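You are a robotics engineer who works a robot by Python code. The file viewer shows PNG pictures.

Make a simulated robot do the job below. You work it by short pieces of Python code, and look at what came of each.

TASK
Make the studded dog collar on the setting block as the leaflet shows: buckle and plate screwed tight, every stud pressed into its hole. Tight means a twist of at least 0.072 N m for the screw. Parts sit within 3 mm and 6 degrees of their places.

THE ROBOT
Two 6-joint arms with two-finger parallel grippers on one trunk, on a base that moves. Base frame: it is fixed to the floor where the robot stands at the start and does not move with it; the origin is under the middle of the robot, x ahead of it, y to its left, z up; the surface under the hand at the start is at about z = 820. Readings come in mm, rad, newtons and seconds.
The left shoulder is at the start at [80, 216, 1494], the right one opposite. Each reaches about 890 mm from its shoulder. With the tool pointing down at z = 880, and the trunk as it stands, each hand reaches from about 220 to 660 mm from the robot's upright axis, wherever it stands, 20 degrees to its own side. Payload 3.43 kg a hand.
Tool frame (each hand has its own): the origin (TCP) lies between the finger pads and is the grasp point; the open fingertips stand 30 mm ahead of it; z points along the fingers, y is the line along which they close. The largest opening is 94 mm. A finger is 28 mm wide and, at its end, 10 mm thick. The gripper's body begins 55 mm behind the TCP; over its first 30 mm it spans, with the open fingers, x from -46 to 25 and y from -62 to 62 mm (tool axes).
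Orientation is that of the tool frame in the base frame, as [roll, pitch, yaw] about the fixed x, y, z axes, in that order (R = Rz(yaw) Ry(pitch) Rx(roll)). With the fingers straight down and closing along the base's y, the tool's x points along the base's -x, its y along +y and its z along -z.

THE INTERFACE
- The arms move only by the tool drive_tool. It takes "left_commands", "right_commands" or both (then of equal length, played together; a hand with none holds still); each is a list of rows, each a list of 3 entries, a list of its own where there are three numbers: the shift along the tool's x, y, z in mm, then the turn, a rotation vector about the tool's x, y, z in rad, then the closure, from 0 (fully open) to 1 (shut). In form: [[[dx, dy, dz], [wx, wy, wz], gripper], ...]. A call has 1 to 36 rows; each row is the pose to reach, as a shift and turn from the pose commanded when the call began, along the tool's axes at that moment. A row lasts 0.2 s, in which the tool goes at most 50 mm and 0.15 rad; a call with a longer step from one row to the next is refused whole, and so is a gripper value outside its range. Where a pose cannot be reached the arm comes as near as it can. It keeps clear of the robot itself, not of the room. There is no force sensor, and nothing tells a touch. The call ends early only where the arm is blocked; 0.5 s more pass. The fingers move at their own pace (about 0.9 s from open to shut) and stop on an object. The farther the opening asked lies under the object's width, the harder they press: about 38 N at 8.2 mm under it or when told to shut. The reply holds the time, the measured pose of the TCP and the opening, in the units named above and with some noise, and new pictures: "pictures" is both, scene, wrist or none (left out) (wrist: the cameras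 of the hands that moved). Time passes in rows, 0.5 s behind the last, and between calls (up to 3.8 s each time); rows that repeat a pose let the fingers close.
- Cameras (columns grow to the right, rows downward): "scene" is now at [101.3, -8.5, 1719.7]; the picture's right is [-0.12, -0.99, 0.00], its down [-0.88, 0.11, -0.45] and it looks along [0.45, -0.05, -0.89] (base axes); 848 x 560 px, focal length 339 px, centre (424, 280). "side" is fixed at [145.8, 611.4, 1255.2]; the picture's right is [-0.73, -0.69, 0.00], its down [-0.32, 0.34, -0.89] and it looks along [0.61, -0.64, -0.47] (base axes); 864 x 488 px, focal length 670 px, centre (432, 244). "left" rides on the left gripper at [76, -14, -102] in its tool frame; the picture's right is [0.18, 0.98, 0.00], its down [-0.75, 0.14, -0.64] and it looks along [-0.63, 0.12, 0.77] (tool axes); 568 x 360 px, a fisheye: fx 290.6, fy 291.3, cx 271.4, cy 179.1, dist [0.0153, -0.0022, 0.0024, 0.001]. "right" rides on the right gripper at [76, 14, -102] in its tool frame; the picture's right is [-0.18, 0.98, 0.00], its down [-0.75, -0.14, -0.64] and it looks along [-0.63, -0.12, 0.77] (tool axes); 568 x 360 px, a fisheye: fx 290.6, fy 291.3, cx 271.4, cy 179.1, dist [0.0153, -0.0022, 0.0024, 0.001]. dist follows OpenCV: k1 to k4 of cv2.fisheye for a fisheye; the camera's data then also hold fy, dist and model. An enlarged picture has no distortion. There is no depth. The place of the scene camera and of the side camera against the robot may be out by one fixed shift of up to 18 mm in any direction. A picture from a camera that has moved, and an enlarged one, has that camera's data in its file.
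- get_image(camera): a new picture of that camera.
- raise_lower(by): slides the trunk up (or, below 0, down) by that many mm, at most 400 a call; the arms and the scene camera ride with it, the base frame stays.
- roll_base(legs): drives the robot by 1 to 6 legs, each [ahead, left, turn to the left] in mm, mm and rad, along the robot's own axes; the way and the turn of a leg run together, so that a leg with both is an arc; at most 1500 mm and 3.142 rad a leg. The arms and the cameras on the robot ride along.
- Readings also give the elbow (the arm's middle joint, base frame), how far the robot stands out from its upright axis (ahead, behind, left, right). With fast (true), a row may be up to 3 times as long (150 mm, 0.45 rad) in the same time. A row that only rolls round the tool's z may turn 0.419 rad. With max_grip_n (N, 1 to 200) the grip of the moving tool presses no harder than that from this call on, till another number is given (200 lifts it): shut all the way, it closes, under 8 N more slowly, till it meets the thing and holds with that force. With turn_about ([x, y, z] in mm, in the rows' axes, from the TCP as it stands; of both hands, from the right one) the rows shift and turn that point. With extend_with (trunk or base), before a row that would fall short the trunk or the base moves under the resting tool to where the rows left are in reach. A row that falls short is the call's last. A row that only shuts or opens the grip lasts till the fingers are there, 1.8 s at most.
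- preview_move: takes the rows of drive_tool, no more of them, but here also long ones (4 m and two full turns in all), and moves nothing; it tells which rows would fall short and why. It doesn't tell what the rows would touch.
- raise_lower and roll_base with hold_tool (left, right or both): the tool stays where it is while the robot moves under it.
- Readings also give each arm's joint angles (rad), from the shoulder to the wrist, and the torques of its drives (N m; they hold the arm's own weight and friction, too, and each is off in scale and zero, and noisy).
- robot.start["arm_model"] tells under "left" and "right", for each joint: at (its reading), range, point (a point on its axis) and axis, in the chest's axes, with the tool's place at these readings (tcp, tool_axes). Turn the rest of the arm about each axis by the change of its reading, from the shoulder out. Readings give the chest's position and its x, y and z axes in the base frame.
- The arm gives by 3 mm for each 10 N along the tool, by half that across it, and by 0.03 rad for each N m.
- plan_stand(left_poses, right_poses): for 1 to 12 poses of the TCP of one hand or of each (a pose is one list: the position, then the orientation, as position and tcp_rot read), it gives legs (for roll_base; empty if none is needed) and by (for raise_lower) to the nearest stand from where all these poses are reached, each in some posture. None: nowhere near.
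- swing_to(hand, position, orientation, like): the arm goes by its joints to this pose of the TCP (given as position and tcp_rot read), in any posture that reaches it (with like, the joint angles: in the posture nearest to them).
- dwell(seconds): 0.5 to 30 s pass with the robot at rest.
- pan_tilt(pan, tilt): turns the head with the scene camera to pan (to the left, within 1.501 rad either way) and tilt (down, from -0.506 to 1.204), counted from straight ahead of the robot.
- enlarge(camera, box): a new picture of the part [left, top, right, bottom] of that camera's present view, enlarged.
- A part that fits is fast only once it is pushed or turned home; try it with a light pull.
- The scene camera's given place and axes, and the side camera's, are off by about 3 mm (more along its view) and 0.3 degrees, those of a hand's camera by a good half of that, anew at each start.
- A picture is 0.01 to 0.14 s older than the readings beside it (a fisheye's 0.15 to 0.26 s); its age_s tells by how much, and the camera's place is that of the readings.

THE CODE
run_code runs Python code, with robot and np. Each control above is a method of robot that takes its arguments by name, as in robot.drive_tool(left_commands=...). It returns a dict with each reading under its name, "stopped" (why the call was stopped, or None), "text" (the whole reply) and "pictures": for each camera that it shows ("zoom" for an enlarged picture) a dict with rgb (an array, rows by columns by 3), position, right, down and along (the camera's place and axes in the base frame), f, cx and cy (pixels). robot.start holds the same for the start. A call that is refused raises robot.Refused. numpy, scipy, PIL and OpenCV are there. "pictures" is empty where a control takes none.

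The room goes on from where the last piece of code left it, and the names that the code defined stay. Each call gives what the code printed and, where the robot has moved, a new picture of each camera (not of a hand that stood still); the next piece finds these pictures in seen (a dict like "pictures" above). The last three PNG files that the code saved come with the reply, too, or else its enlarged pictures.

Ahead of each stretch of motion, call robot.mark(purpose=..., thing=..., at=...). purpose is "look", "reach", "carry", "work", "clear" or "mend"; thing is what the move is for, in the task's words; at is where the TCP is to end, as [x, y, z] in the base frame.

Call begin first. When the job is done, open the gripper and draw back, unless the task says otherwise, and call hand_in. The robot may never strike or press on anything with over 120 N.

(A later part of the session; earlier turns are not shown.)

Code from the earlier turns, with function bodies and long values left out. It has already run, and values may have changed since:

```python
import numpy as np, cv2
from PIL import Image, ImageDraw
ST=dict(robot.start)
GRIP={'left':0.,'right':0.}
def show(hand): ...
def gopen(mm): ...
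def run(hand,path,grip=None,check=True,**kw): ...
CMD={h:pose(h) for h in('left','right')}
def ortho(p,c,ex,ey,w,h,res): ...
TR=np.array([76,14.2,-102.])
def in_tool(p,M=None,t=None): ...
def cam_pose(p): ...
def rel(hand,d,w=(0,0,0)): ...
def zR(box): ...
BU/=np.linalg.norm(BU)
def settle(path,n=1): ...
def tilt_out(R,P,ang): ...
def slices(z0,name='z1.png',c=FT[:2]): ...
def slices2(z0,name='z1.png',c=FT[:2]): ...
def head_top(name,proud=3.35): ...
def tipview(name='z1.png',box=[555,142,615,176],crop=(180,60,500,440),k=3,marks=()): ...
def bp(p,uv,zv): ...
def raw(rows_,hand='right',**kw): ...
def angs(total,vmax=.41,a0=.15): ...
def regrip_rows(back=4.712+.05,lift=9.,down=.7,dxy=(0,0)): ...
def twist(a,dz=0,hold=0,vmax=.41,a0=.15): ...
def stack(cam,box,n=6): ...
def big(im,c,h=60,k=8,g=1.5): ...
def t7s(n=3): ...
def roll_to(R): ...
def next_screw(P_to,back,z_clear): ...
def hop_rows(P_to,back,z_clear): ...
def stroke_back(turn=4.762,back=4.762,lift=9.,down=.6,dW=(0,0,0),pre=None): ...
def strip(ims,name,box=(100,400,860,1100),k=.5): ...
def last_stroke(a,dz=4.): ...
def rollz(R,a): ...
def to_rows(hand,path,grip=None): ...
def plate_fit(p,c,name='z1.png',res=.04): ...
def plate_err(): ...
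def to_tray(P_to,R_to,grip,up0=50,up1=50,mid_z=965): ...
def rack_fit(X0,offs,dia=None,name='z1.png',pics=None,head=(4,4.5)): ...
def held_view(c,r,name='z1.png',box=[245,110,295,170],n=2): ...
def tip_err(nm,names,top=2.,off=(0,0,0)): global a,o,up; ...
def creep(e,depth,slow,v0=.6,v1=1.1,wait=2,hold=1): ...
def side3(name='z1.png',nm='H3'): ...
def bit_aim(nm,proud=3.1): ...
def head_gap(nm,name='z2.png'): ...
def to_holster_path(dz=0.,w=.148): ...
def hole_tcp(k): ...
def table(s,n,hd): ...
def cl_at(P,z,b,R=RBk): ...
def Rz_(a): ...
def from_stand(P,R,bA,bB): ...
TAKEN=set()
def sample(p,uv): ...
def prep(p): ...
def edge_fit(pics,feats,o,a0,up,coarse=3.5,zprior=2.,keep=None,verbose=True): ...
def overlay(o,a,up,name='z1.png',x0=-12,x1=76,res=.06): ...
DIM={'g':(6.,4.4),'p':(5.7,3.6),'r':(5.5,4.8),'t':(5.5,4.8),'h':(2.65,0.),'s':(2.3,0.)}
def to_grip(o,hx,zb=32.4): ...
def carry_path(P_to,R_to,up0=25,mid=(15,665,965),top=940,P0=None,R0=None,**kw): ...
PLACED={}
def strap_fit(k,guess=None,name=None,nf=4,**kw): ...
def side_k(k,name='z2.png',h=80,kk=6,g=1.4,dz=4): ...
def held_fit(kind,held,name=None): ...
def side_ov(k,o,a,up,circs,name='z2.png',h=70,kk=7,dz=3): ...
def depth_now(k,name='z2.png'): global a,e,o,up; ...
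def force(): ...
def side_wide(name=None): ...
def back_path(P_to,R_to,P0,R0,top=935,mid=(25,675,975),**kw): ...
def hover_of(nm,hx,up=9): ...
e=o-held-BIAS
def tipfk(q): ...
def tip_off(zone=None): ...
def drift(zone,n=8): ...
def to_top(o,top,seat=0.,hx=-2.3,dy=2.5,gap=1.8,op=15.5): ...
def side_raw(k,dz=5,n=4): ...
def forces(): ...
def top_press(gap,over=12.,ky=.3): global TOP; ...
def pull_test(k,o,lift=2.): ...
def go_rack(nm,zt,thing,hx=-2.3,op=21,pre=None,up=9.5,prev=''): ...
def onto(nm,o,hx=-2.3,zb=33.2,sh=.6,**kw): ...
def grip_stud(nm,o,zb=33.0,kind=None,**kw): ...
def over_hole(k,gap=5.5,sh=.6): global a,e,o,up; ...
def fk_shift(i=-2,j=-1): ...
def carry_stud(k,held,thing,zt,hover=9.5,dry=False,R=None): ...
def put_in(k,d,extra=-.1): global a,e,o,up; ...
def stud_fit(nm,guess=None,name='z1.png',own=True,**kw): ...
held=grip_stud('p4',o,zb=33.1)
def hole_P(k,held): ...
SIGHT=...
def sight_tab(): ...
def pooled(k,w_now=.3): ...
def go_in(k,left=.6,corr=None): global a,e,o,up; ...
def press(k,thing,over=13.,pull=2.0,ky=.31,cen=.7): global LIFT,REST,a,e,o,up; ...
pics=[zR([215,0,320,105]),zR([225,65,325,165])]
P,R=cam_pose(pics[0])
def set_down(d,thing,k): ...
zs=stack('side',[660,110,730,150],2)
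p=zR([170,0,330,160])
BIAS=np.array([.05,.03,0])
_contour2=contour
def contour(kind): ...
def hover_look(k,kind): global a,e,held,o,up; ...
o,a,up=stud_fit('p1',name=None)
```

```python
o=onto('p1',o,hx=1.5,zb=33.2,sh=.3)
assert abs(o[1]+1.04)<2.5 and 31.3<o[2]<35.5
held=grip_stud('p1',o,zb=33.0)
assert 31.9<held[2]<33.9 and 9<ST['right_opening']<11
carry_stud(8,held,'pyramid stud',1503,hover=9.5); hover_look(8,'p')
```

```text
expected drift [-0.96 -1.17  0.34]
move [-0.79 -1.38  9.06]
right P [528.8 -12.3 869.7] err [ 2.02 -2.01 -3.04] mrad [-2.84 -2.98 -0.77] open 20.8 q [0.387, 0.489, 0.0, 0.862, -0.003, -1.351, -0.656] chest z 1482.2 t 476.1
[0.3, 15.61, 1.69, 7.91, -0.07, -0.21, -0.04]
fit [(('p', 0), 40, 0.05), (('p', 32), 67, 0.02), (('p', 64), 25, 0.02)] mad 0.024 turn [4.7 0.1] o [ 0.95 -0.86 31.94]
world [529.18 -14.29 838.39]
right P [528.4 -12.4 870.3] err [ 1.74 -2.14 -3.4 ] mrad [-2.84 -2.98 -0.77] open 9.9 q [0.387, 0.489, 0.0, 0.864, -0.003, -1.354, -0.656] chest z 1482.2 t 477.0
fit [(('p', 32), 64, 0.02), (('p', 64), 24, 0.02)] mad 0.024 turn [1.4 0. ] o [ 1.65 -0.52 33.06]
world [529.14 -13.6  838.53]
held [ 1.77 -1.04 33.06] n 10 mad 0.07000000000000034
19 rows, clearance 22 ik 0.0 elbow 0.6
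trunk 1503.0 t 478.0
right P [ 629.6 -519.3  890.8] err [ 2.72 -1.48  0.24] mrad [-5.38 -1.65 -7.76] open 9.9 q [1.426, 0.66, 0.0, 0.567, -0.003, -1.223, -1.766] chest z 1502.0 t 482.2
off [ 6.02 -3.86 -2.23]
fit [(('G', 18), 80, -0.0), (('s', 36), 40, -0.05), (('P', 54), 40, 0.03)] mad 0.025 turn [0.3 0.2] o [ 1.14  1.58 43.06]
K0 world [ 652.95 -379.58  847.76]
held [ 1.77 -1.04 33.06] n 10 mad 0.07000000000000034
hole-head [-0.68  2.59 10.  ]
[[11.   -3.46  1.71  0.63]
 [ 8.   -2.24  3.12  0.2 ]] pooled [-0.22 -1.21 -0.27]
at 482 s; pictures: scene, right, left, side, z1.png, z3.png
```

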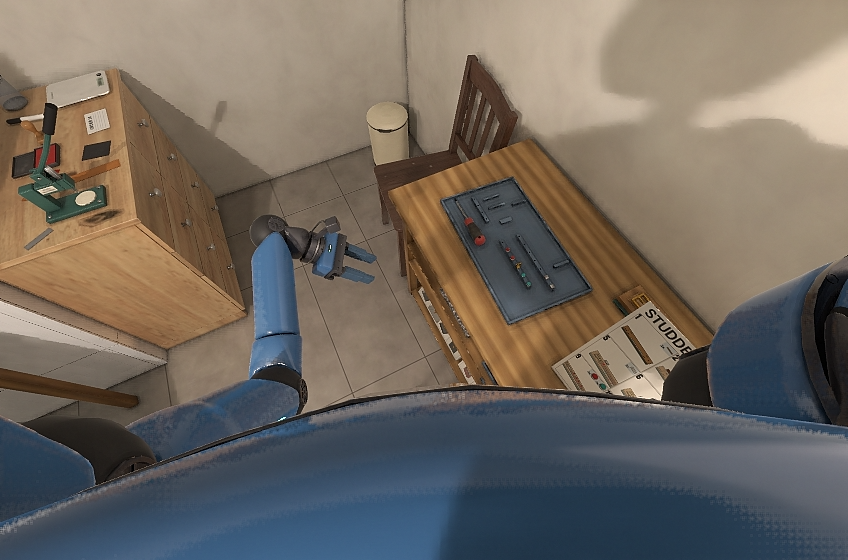

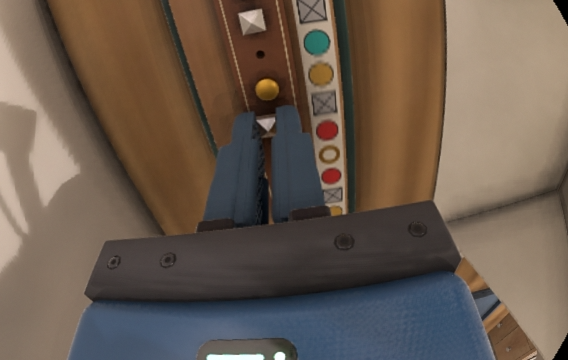

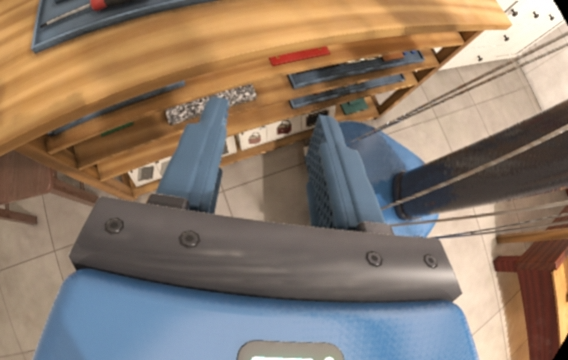

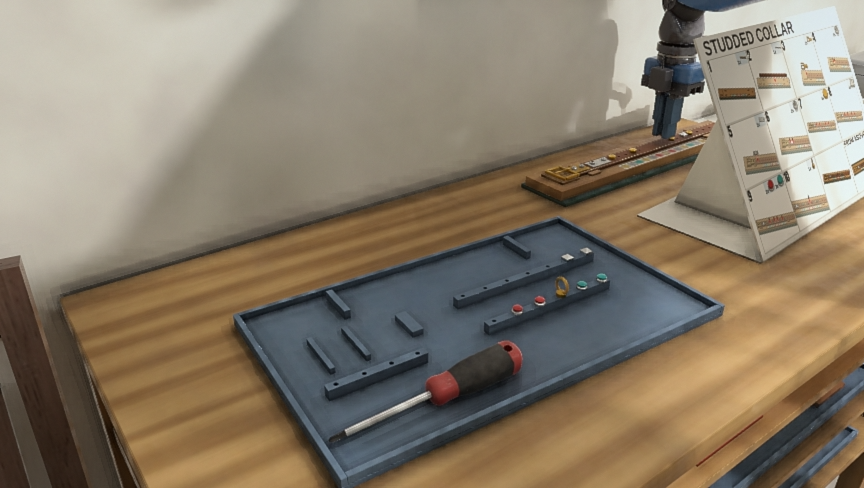

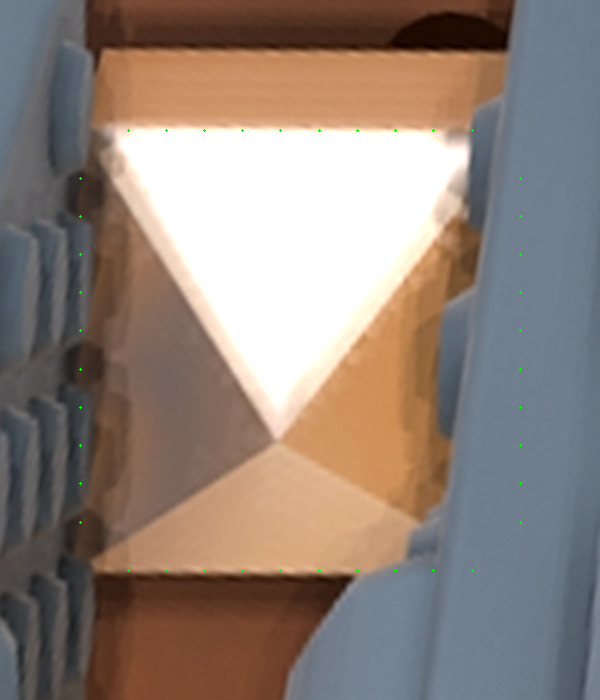

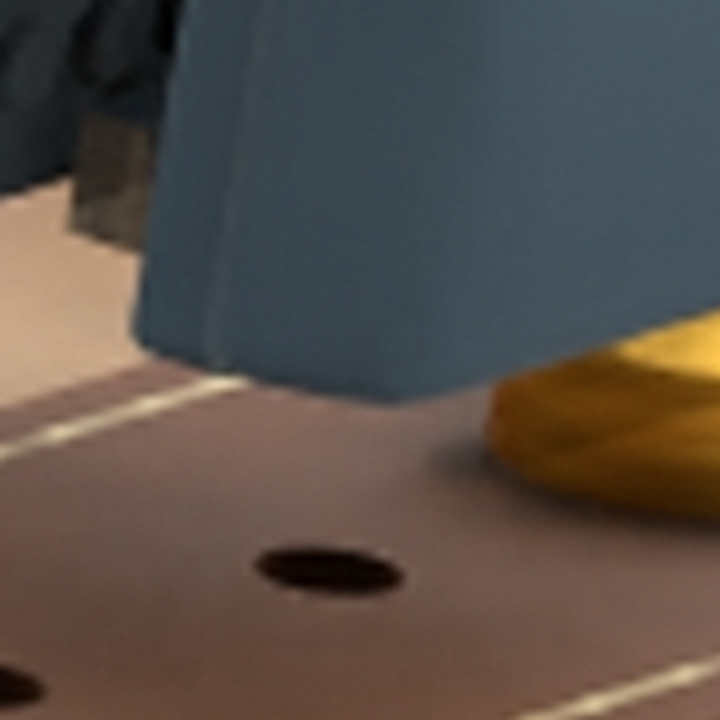

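```python
go_in(8,left=.7)
```

```text
aim [-0.9   1.38  9.73]
right P [ 627.1 -519.8  880.8] err [ 1.42 -3.1  -0.73] mrad [-5.38 -1.65 -7.76] open 9.9 q [1.426, 0.686, 0.0, 0.48, -0.003, -1.162, -1.766] chest z 1502.0 t 484.1
off [ 6.4  -2.89 -0.69] Fz 1 Fy 0 Fx -0
K0 world [ 652.65 -379.98  847.23]
hole-head [0.08 0.28 0.27]
at 484 s; pictures: scene, right, side, z3.png
```

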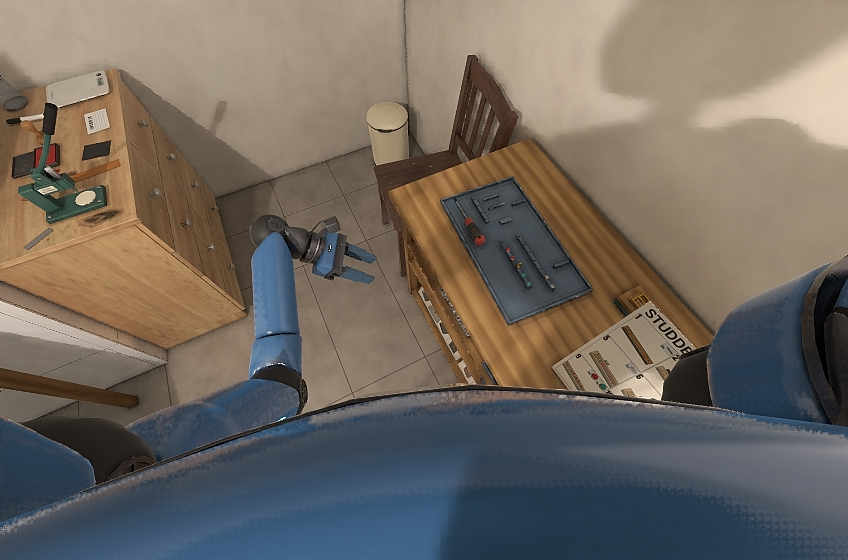

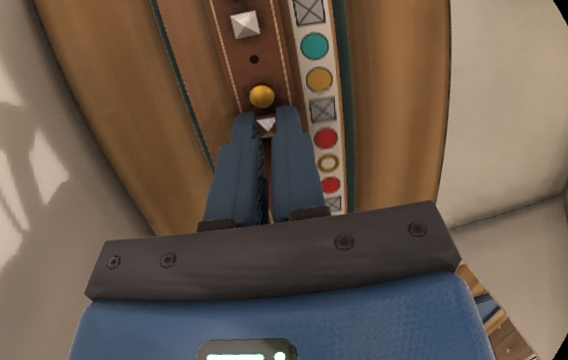

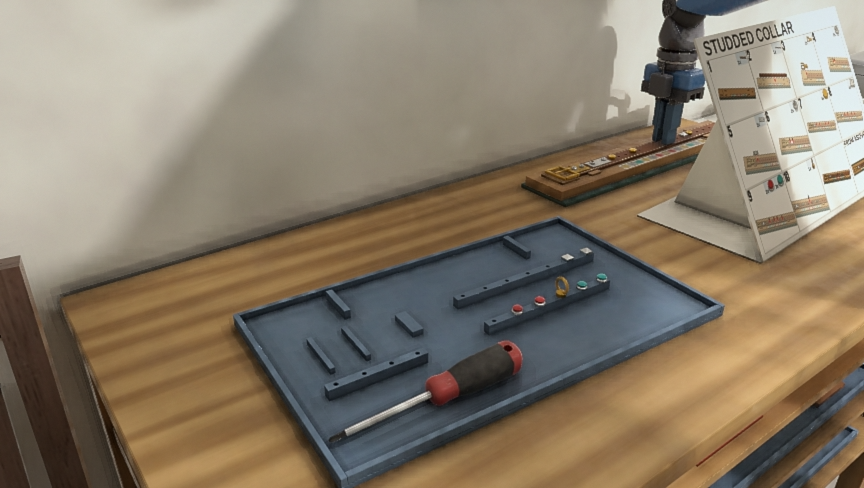

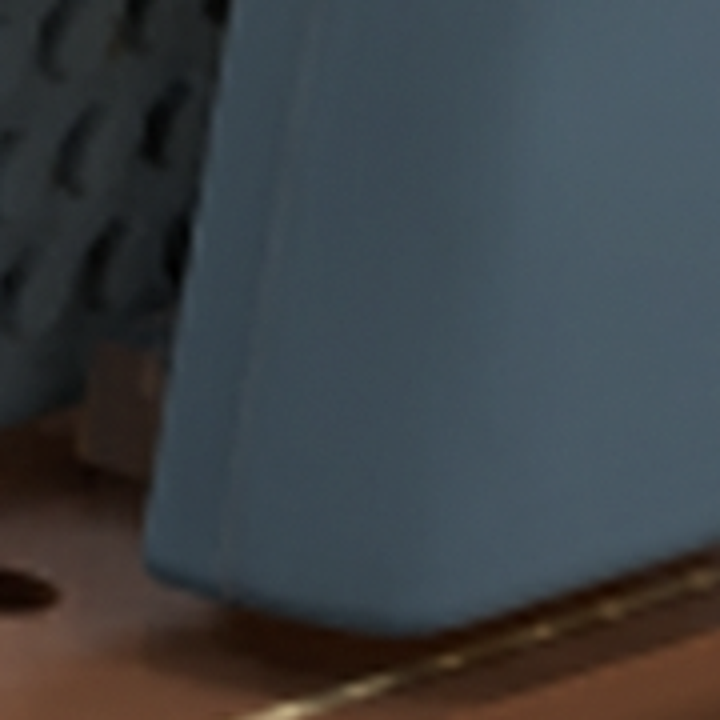

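```python
SIGHT.append((8,tuple(CMD['right'][0]),tuple(o)))
def press(k,thing,over=13.,lift=2.3,ky=.33,cen=.7):
    global o,a,up,e,REST
    P,R=CMD['right']; REST=(P+R@[cen*e[0],cen*e[1],max(e[2],0)],R); z_seat=o[2]-max(e[2],0)
    robot.mark(purpose="work",thing=thing,at=list(map(float,REST[0])))
    path=[(REST[0]+R@[0,ky*z,z],R) for z in(over*.2,over*.55,over*.88,over)]
    run('right',path); show('right'); print('press',forces())
    o,a,up=strap_fit(k,guess=o-[0,0,.7],coarse=1.5,zprior=4,verbose=False); print('pressed: strap in hand',o)
    z1,c1=side_raw(k,n=2); s1=np.array(big(z1['rgb'],c1,170,2)); pull=lift-np.clip(z_seat-o[2]+.15,0,1.6)
    path=[(REST[0]+R@[0,ky*max(z,0),z],R) for z in(over*.6,over*.22,-pull+.9,-pull)]
    run('right',settle(path,2)); show('right'); print('pull',round(pull,1),forces(),'off',tip_off())
    o,a,up=strap_fit(k,guess=o+[0,0,0.5],coarse=1.5,zprior=4,verbose=False); print('pulled: strap in hand',o)
    z2,c2=side_raw(k,n=2); Image.fromarray(np.hstack([s1,big(z2['rgb'],c2,170,2)])).save('z3.png')
press(8,'pyramid stud')
```

```text
right P [ 626.3 -518.6  878.5] err [ 5.04 -2.63 10.23] mrad [ -5.02 -10.87  -6.75] open 9.9 q [1.428, 0.787, 0.0, 0.251, -0.002, -1.033, -1.768] chest z 1504.2 t 485.2
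press Fz 23 Fy 2 Fx -1
K0 world [ 651.47 -380.22  848.38]
pressed: strap in hand [ 1.68 -1.06 32.01]
right P [ 626.5 -519.4  880.2] err [ 1.02 -2.68 -2.17] mrad [-4.4  -1.84 -6.76] open 9.9 q [1.426, 0.686, 0.0, 0.476, -0.003, -1.159, -1.765] chest z 1503.5 t 486.5
pull 1.1 Fz -2 Fy 0 Fx 0 off [ 6.16 -2.22  1.25]
K0 world [ 654.6  -378.36  849.54]
pulled: strap in hand [ 1.65 -1.07 31.85]
at 487 s; pictures: scene, side, z3.png
```

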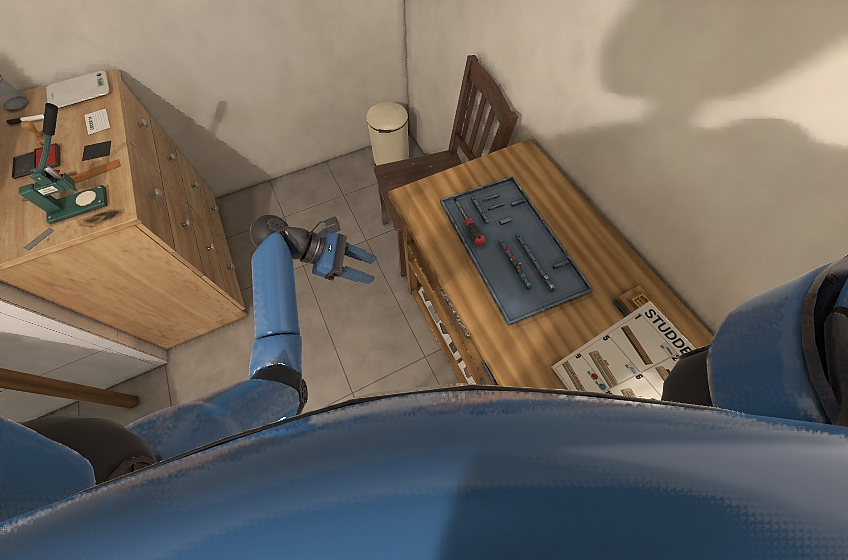

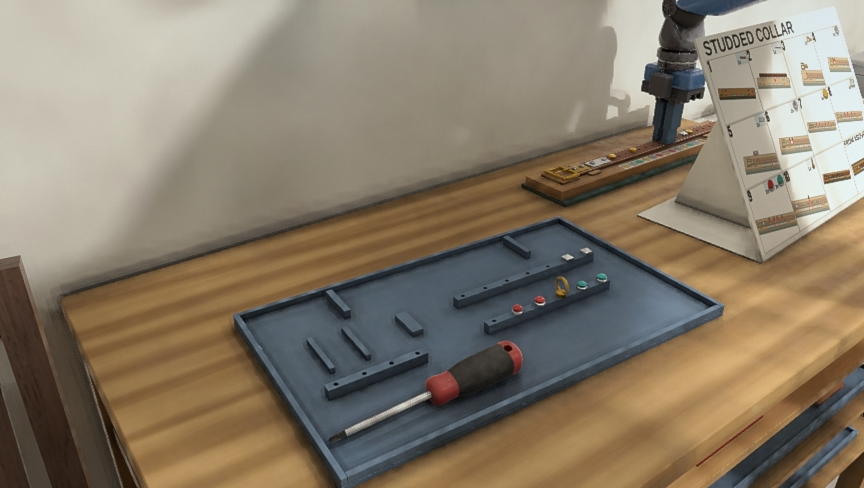

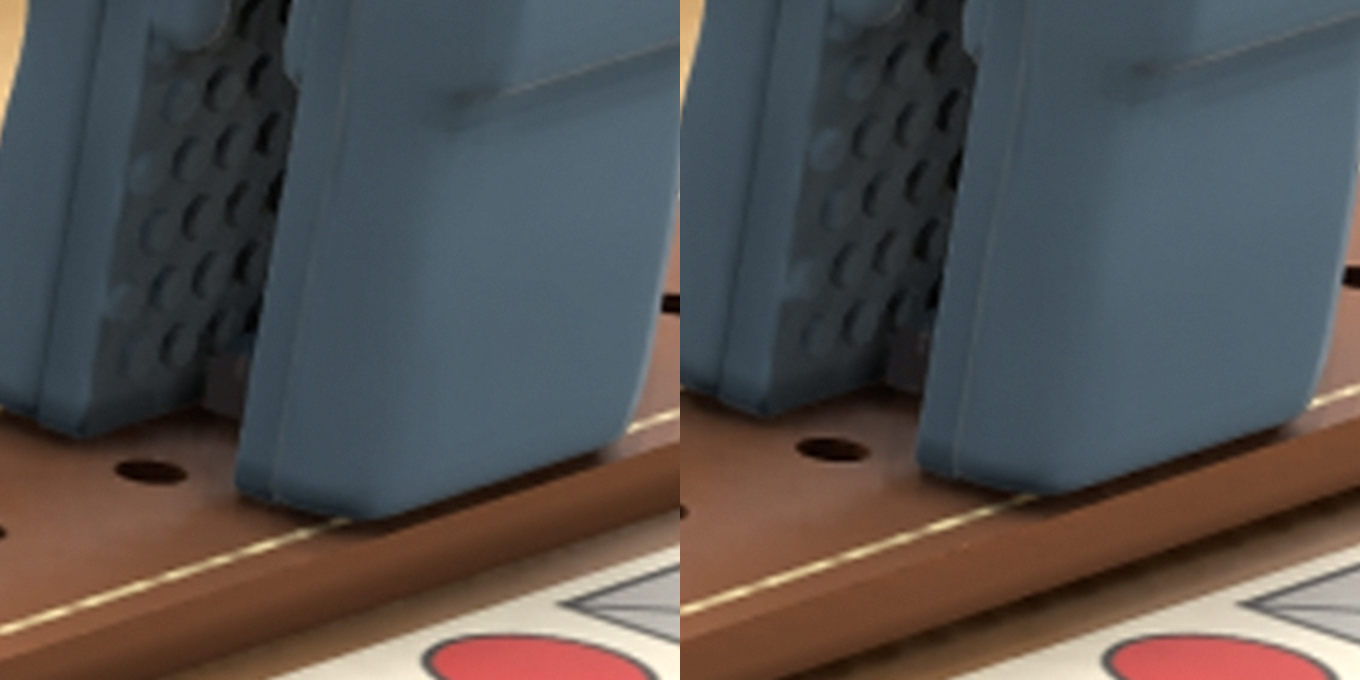

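```python
PLACED['K8']='P'
def wide_ref(o):
    q=in_tool(zR([235,0,405,112])); c=np.array([45.,28,o[2]]); res=.2
    im=ortho(q,c,np.array([0,1.,0]),np.array([-1.,0,0]),520,340,res); return im,c,res
def moved(ref,o):
    """where a point of the rack that stood at o in the hand's frame stands now"""
    A,c,res=ref; B,_,_=wide_ref(c); m=cv2.erode(((A.sum(2)>0)&(B.sum(2)>0)).astype(np.uint8),np.ones((15,15),np.uint8)); m[305:]=0
    g=lambda x:np.log(cv2.cvtColor(x,cv2.COLOR_RGB2GRAY).astype(np.float32)+20)
    best=None
    sh,_=cv2.phaseCorrelate(g(A)*m+(1-m)*g(A)[m>0].mean(),g(B)*m+(1-m)*g(A)[m>0].mean())
    for s0 in((0,0),sh):
        try:
            cc,W=cv2.findTransformECC(g(A),g(B),np.array([[1,0,s0[0]],[0,1,s0[1]]],np.float32),cv2.MOTION_AFFINE,(3,200,1e-7),m,5)
            if best is None or cc>best[0]: best=(cc,W)
        except cv2.error: pass
    cc,W=best; s=(W[0,0]+W[1,1])/2; D=o[2]-TR[2]
    u=np.array([(o[1]-c[1])/res+259.5,-(o[0]-c[0])/res+169.5,1]); v=W@u; p=np.array([c[0]-(v[1]-169.5)*res,c[1]+(v[0]-259.5)*res])
    out=np.r_[TR[:2]+(p-TR[:2])/s,TR[2]+D/s]; print('match',round(cc,4),W[:,:2].ravel().round(4).tolist(),'now',out); return out
def grip_stud(nm,o,zb=33.0,kind=None,**kw):
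    ref=wide_ref(o); d=np.array([0,(o[1]+1.04)*.6,(o[2]-zb)*.9]); 
    if abs(d[2])<.45 and abs(d[1])<.6: run('right',[CMD['right']],1.,**kw); d*=0
    else: run('right',[rel('right',d)]*2,[GRIP['right'],1.],**kw)
    show('right'); o2=moved(ref,o)
    h=held_fit(kind or nm[0],[o2[0],-1.04,o2[2]],name='z1.png'); TAKEN.add(nm); return h
p1=rel('right',[0,0,1.3]); TOFF=np.array([-2.8,3.0,-1.])
go_rack('p2',1503,'pyramid stud',hx=-5.5,up=10.5,pre=[(p1,1.),(p1,gopen(18))],prev='pyramid stud')
o,a,up=stud_fit('p2',name=None); Image.fromarray(wide_ref(o)[0]).save('z1.png')
zs=stack('side',[590,112,720,186],2); Image.fromarray(np.clip(zs['rgb']*1.5,0,255).astype(np.uint8)).save('z3.png')
```

```text
19 rows, clearance 20 ik 0.0 elbow 0.62
right P [518.8 -49.4 878.8] err [ 2.   -0.98 -3.  ] mrad [ 2.08  0.07 -0.77] open 20.5 q [0.438, 0.382, 0.0, 1.0, 0.0, -1.381, -0.71] chest z 1503.5 t 491.7
off [ 2.73 -4.95  1.88]
fit [(('p', 0), 33, 0.06), (('p', 32), 79, 0.01)] mad 0.021 turn [7.8 0.4] o [-4.78 -1.28 40.58]
world [522.3  -43.99 838.06]
at 492 s; pictures: scene, right, side, z1.png, z3.png
```

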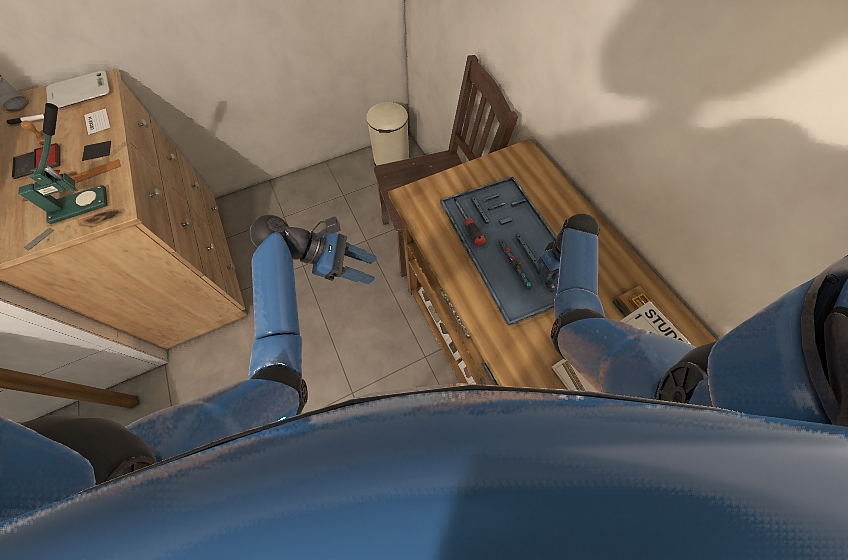

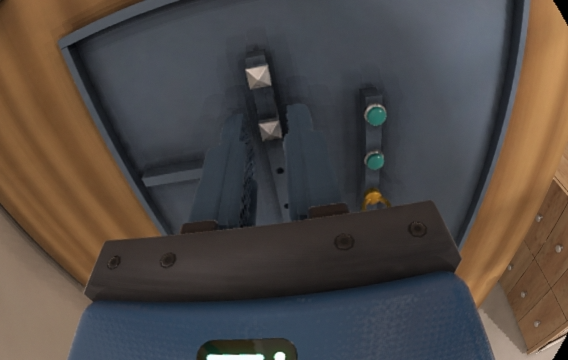

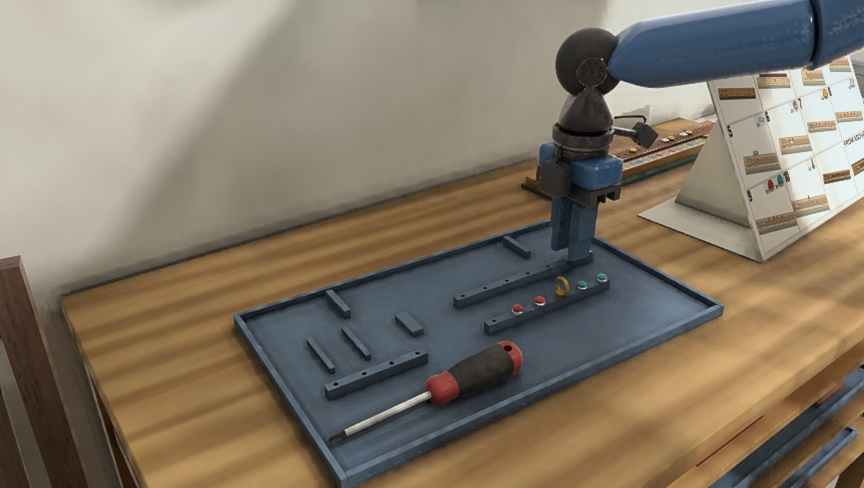

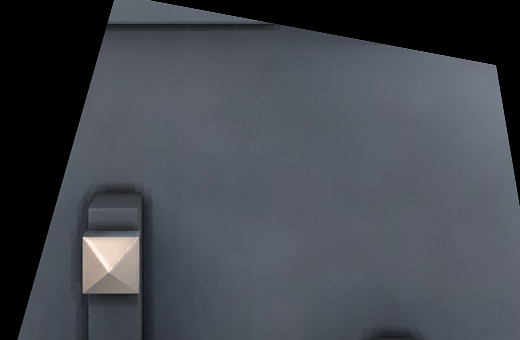

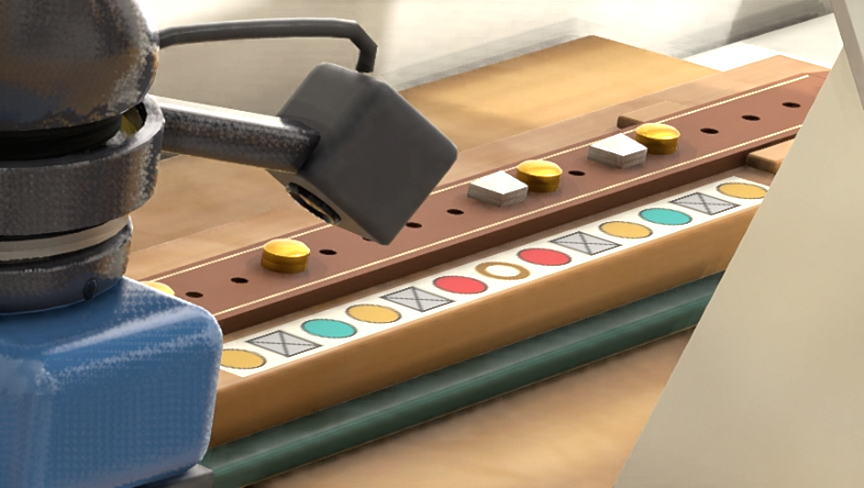

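```python
def wide_ref(o):
    q=in_tool(zR([230,0,425,195])); c=np.array([20.,30,o[2]]); res=.25
    im=ortho(q,c,np.array([0,1.,0]),np.array([-1.,0,0]),440,520,res); return im,c,res
def moved(ref,o,guess=(0,0,0)):
    """where a point of the rack that stood at o in the hand's frame stands now"""
    A,c,res=ref; gz=np.array(guess,float); B,_,_=wide_ref(c-gz); H,Wd=A.shape[:2]; m=cv2.erode(((A.sum(2)>0)&(B.sum(2)>0)).astype(np.uint8),np.ones((15,15),np.uint8))
    X=c[0]-(np.arange(H)[:,None]-H/2)*res; Y=c[1]+(np.arange(Wd)[None]-Wd/2)*res; m=(m*((X>19)|((Y>44)&(X>-42)))).astype(np.uint8)
    def g(x):
        y=np.log(cv2.cvtColor(x,cv2.COLOR_RGB2GRAY).astype(np.float32)+20); return y-cv2.GaussianBlur(y,(0,0),6)
    best=None
    for s0 in((0,0),(5,0),(-5,0),(0,5),(0,-5)):
        try:
            cc,W=cv2.findTransformECC(g(A),g(B),np.array([[1,0,s0[0]],[0,1,s0[1]]],np.float32),cv2.MOTION_AFFINE,(3,150,1e-6),m,5)
            if best is None or cc>best[0]: best=(cc,W)
        except cv2.error: pass
    cc,W=best; s=(W[0,0]+W[1,1])/2; D=o[2]-gz[2]-TR[2]
    u=np.array([(o[1]-c[1])/res+Wd/2-.5,-(o[0]-c[0])/res+H/2-.5,1]); v=W@u; p=np.array([c[0]-(v[1]-H/2+.5)*res,c[1]+(v[0]-Wd/2+.5)*res])
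    out=np.r_[TR[:2]+(p-TR[:2])/s,TR[2]+D/s]; print('match',round(cc,4),W[:,:2].ravel().round(4).tolist(),'now',out); moved.im=np.hstack([A*m[...,None],B*m[...,None]]); return out
ref=wide_ref(o); o_h=o.copy()
o=onto('p2',o,hx=-5.5,zb=33.3,sh=.3)
moved(ref,o_h,guess=(0,0,7.3)); Image.fromarray(moved.im).save('z1.png')
```

```text
expected drift [ 1.11  0.09 -0.53]
move [ 0.39 -0.27  7.43]
right P [519.2 -49.6 871.5] err [ 2.23 -0.74 -2.87] mrad [0.15 0.57 1.23] open 20.5 q [0.44, 0.389, 0.0, 0.963, 0.0, -1.353, -0.714] chest z 1503.5 t 492.8
[0.38, 14.39, 1.67, 7.82, -0.07, -0.17, -0.03]
fit [(('p', 0), 35, 0.03), (('p', 32), 76, 0.01)] mad 0.017 turn [3.9 0.3] o [-5.6  -0.48 34.13]
world [521.7  -45.48 839.95]
match 0.9816 [0.9950000047683716, -0.0003000000142492354, -0.0019000000320374966, 0.9979000091552734] now [-5.55 -0.35 33.76]
at 493 s; pictures: scene, right, side, z1.png
```

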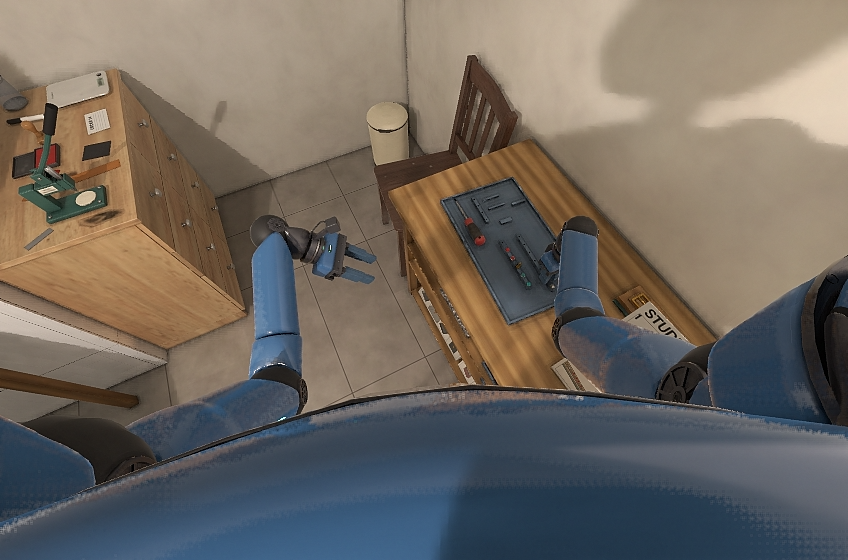

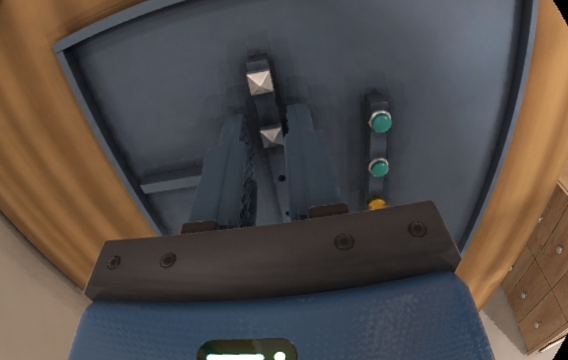

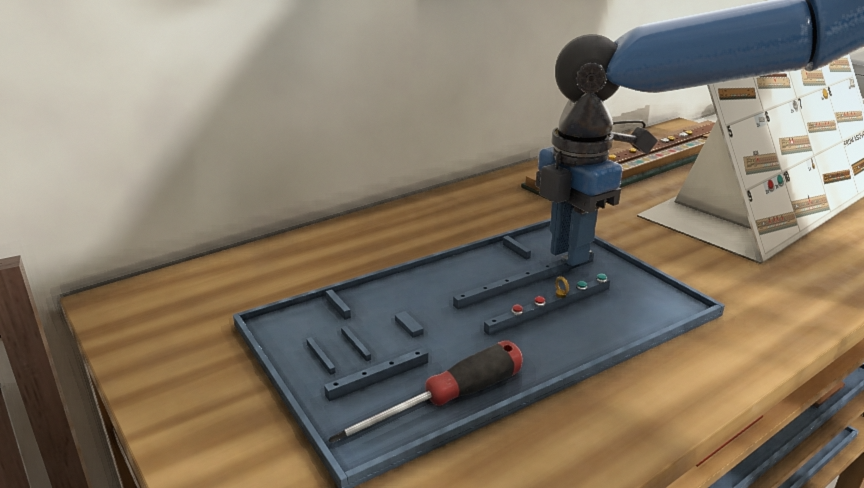

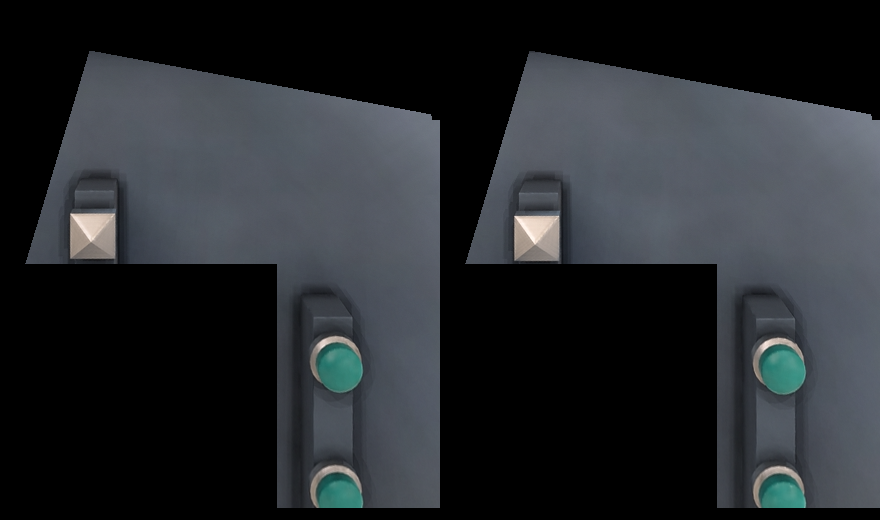

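```python
o=np.array([-5.55,-.45,33.95])
held=grip_stud('p2',o,zb=33.0)
assert 31.9<held[2]<33.9 and 9<ST['right_opening']<11
carry_stud(4,held,'pyramid stud',1509,hover=9.5); hover_look(4,'p')
```

```text
right P [520.6 -50.  870.1] err [ 3.98 -1.23 -3.41] mrad [0.15 0.57 1.23] open 9.6 q [0.44, 0.393, 0.0, 0.955, 0.0, -1.347, -0.712] chest z 1503.5 t 493.7
match 0.991 [1.0115000009536743, -0.00019999999494757503, 0.0010000000474974513, 1.0103000402450562] now [-5.16 -0.46 32.48]
held [-5.44 -1.04 32.48] n 10 mad 0.04000000000000031
18 rows, clearance 21 ik 0.0 elbow 0.64
trunk 1509.0 t 494.4
right P [ 639.3 -456.9  886.9] err [ 1.19 -2.88 -3.08] mrad [-4.29  4.42 -1.77] open 9.6 q [1.307, 0.625, 0.0, 0.599, -0.003, -1.225, -1.651] chest z 1509.5 t 498.6
off [ 6.45 -2.59  0.67]
fit [(('s', 18), 59, -0.03), (('s', 36), 80, -0.03), (('s', 54), 40, -0.03), (('P', 72), 24, 0.05)] mad 0.027 turn [-0.7 -0. ] o [-7.47  1.36 41.24]
K0 world [ 651.09 -377.94  847.59]
held [-5.44 -1.04 32.48] n 10 mad 0.03946222180064796
hole-head [-2.08  2.37  8.76]
[[ 8.   -2.37  2.19 -0.5 ]
 [ 4.   -3.63  2.9  -1.04]] pooled [ 1.01 -1.05  0.61]
at 499 s; pictures: scene, right, left, side, z1.png, z3.png
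```

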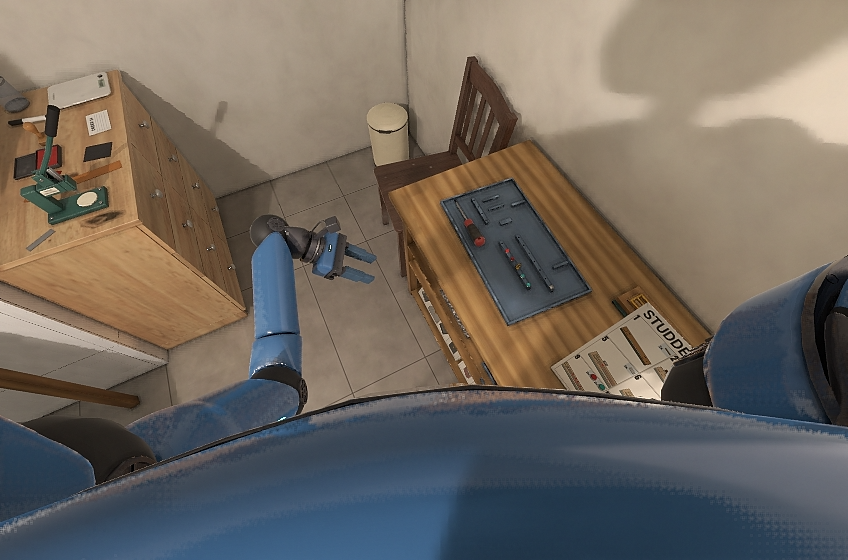

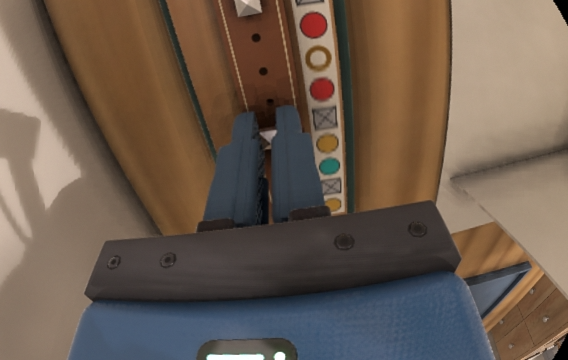

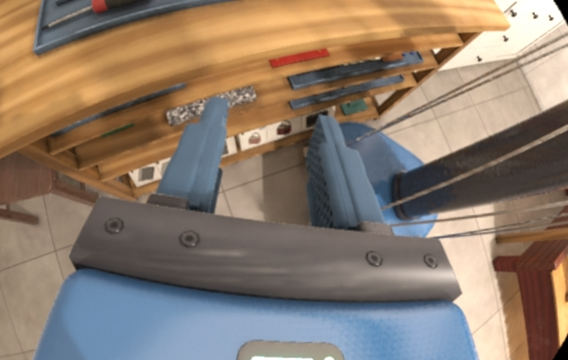

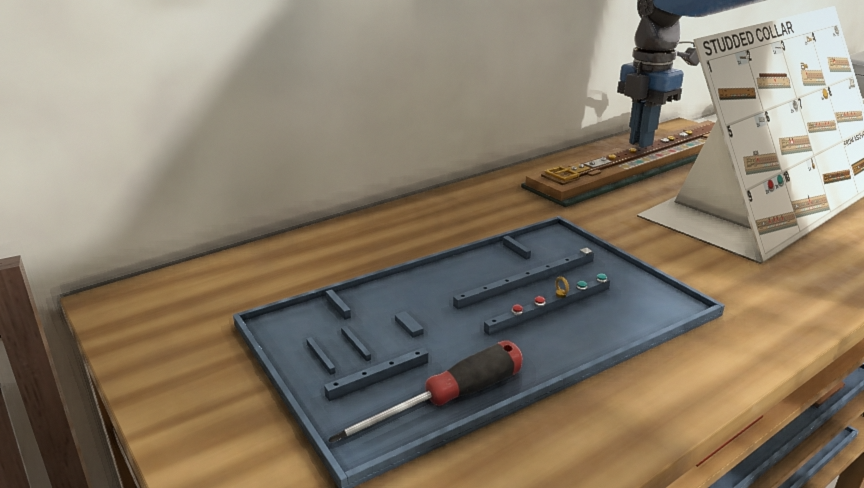

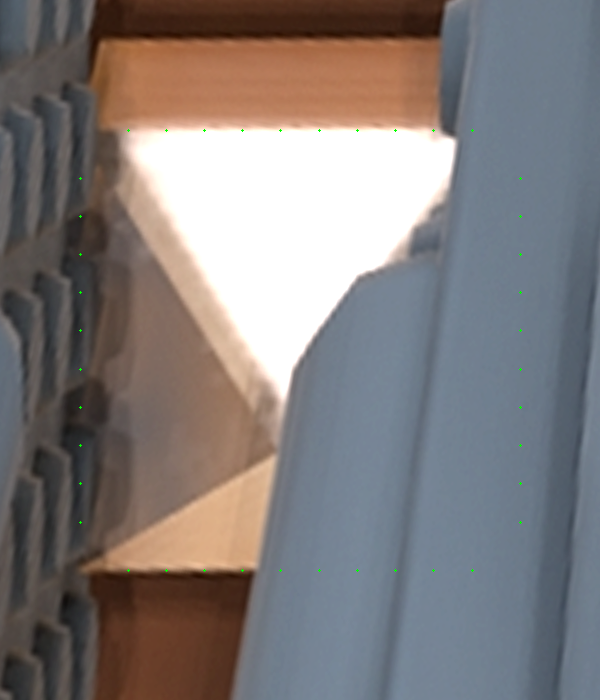

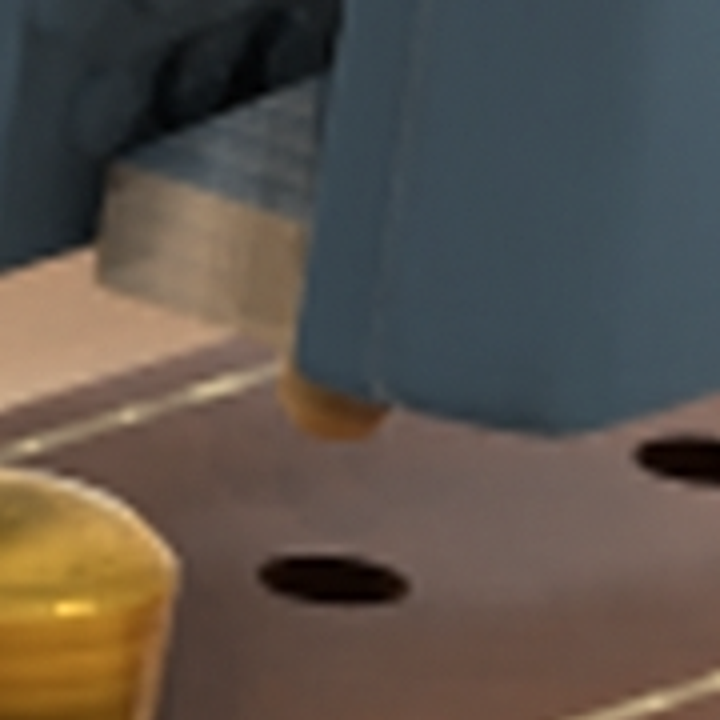

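```python
go_in(4,left=.5,corr=np.array([.7,-.75,.5]))
```

```text
aim [-1.38  1.62  9.26]
right P [ 639.5 -453.6  879.6] err [ 2.74 -1.22 -1.63] mrad [-4.12  5.4   0.22] open 9.6 q [1.304, 0.654, 0.0, 0.515, -0.003, -1.171, -1.648] chest z 1507.7 t 500.5
off [ 6.17 -3.64  0.28] Fz 2 Fy 1 Fx 0
K0 world [ 652.78 -379.39  847.07]
hole-head [0.52 0.04 0.42]
at 501 s; pictures: scene, right, side, z3.png
```

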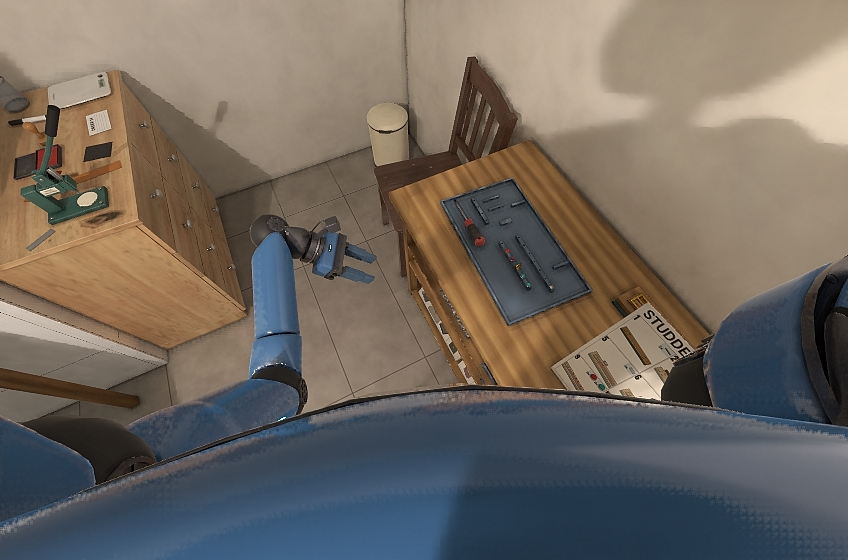

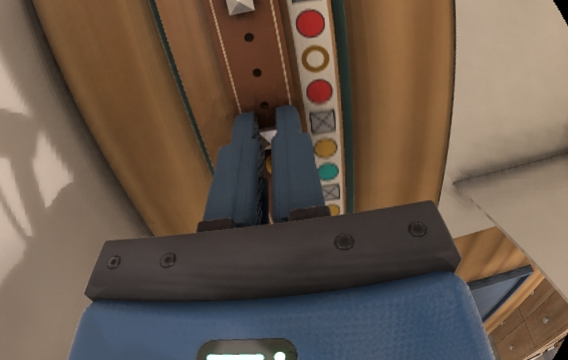

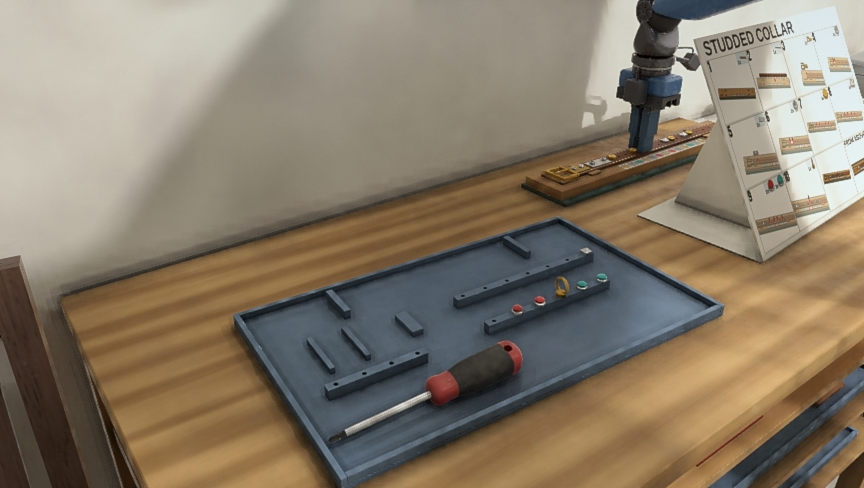

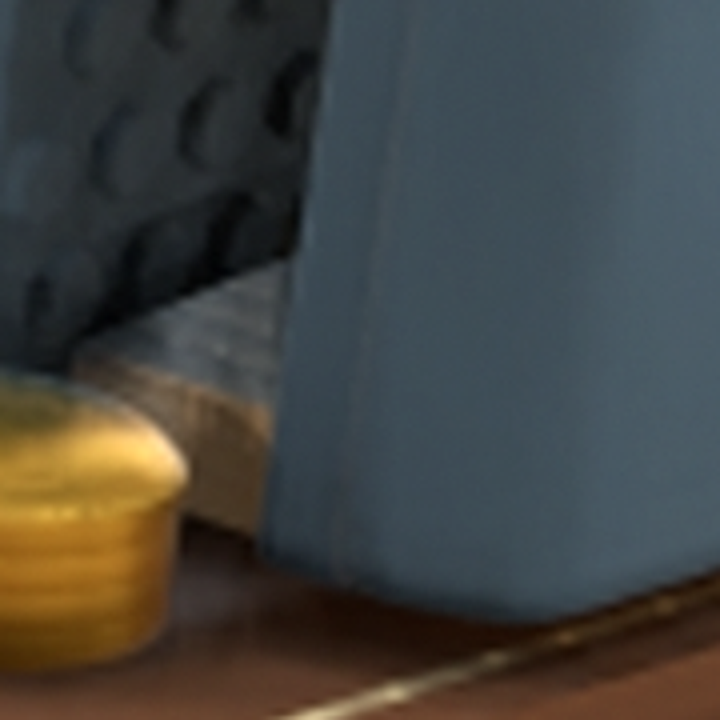

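```python
SIGHT.append((4,tuple(CMD['right'][0]),tuple(o)))
press(4,'pyramid stud',ky=.31)
```

```text
right P [ 638.4 -455.1  878.4] err [ 5.7  -3.07 10.6 ] mrad [-0.   -5.68 -1.77] open 9.6 q [1.306, 0.686, 0.0, 0.44, 0.0, -1.124, -1.651] chest z 1507.4 t 501.8
press Fz 26 Fy 2 Fx -1
K0 world [ 653.74 -379.38  846.67]
pressed: strap in hand [-5.38 -1.11 32.01]
right P [ 638.4 -454.7  880.8] err [ 1.73 -1.96 -1.69] mrad [-4.28  4.42 -3.77] open 9.6 q [1.304, 0.639, 0.0, 0.546, -0.003, -1.187, -1.648] chest z 1507.4 t 503.0
pull 1.7 Fz -2 Fy 0 Fx 1 off [ 5.68 -2.16  0.8 ]
K0 world [ 653.92 -379.38  847.84]
pulled: strap in hand [-5.42 -1.07 32.03]
at 503 s; pictures: scene, side, z3.png
```

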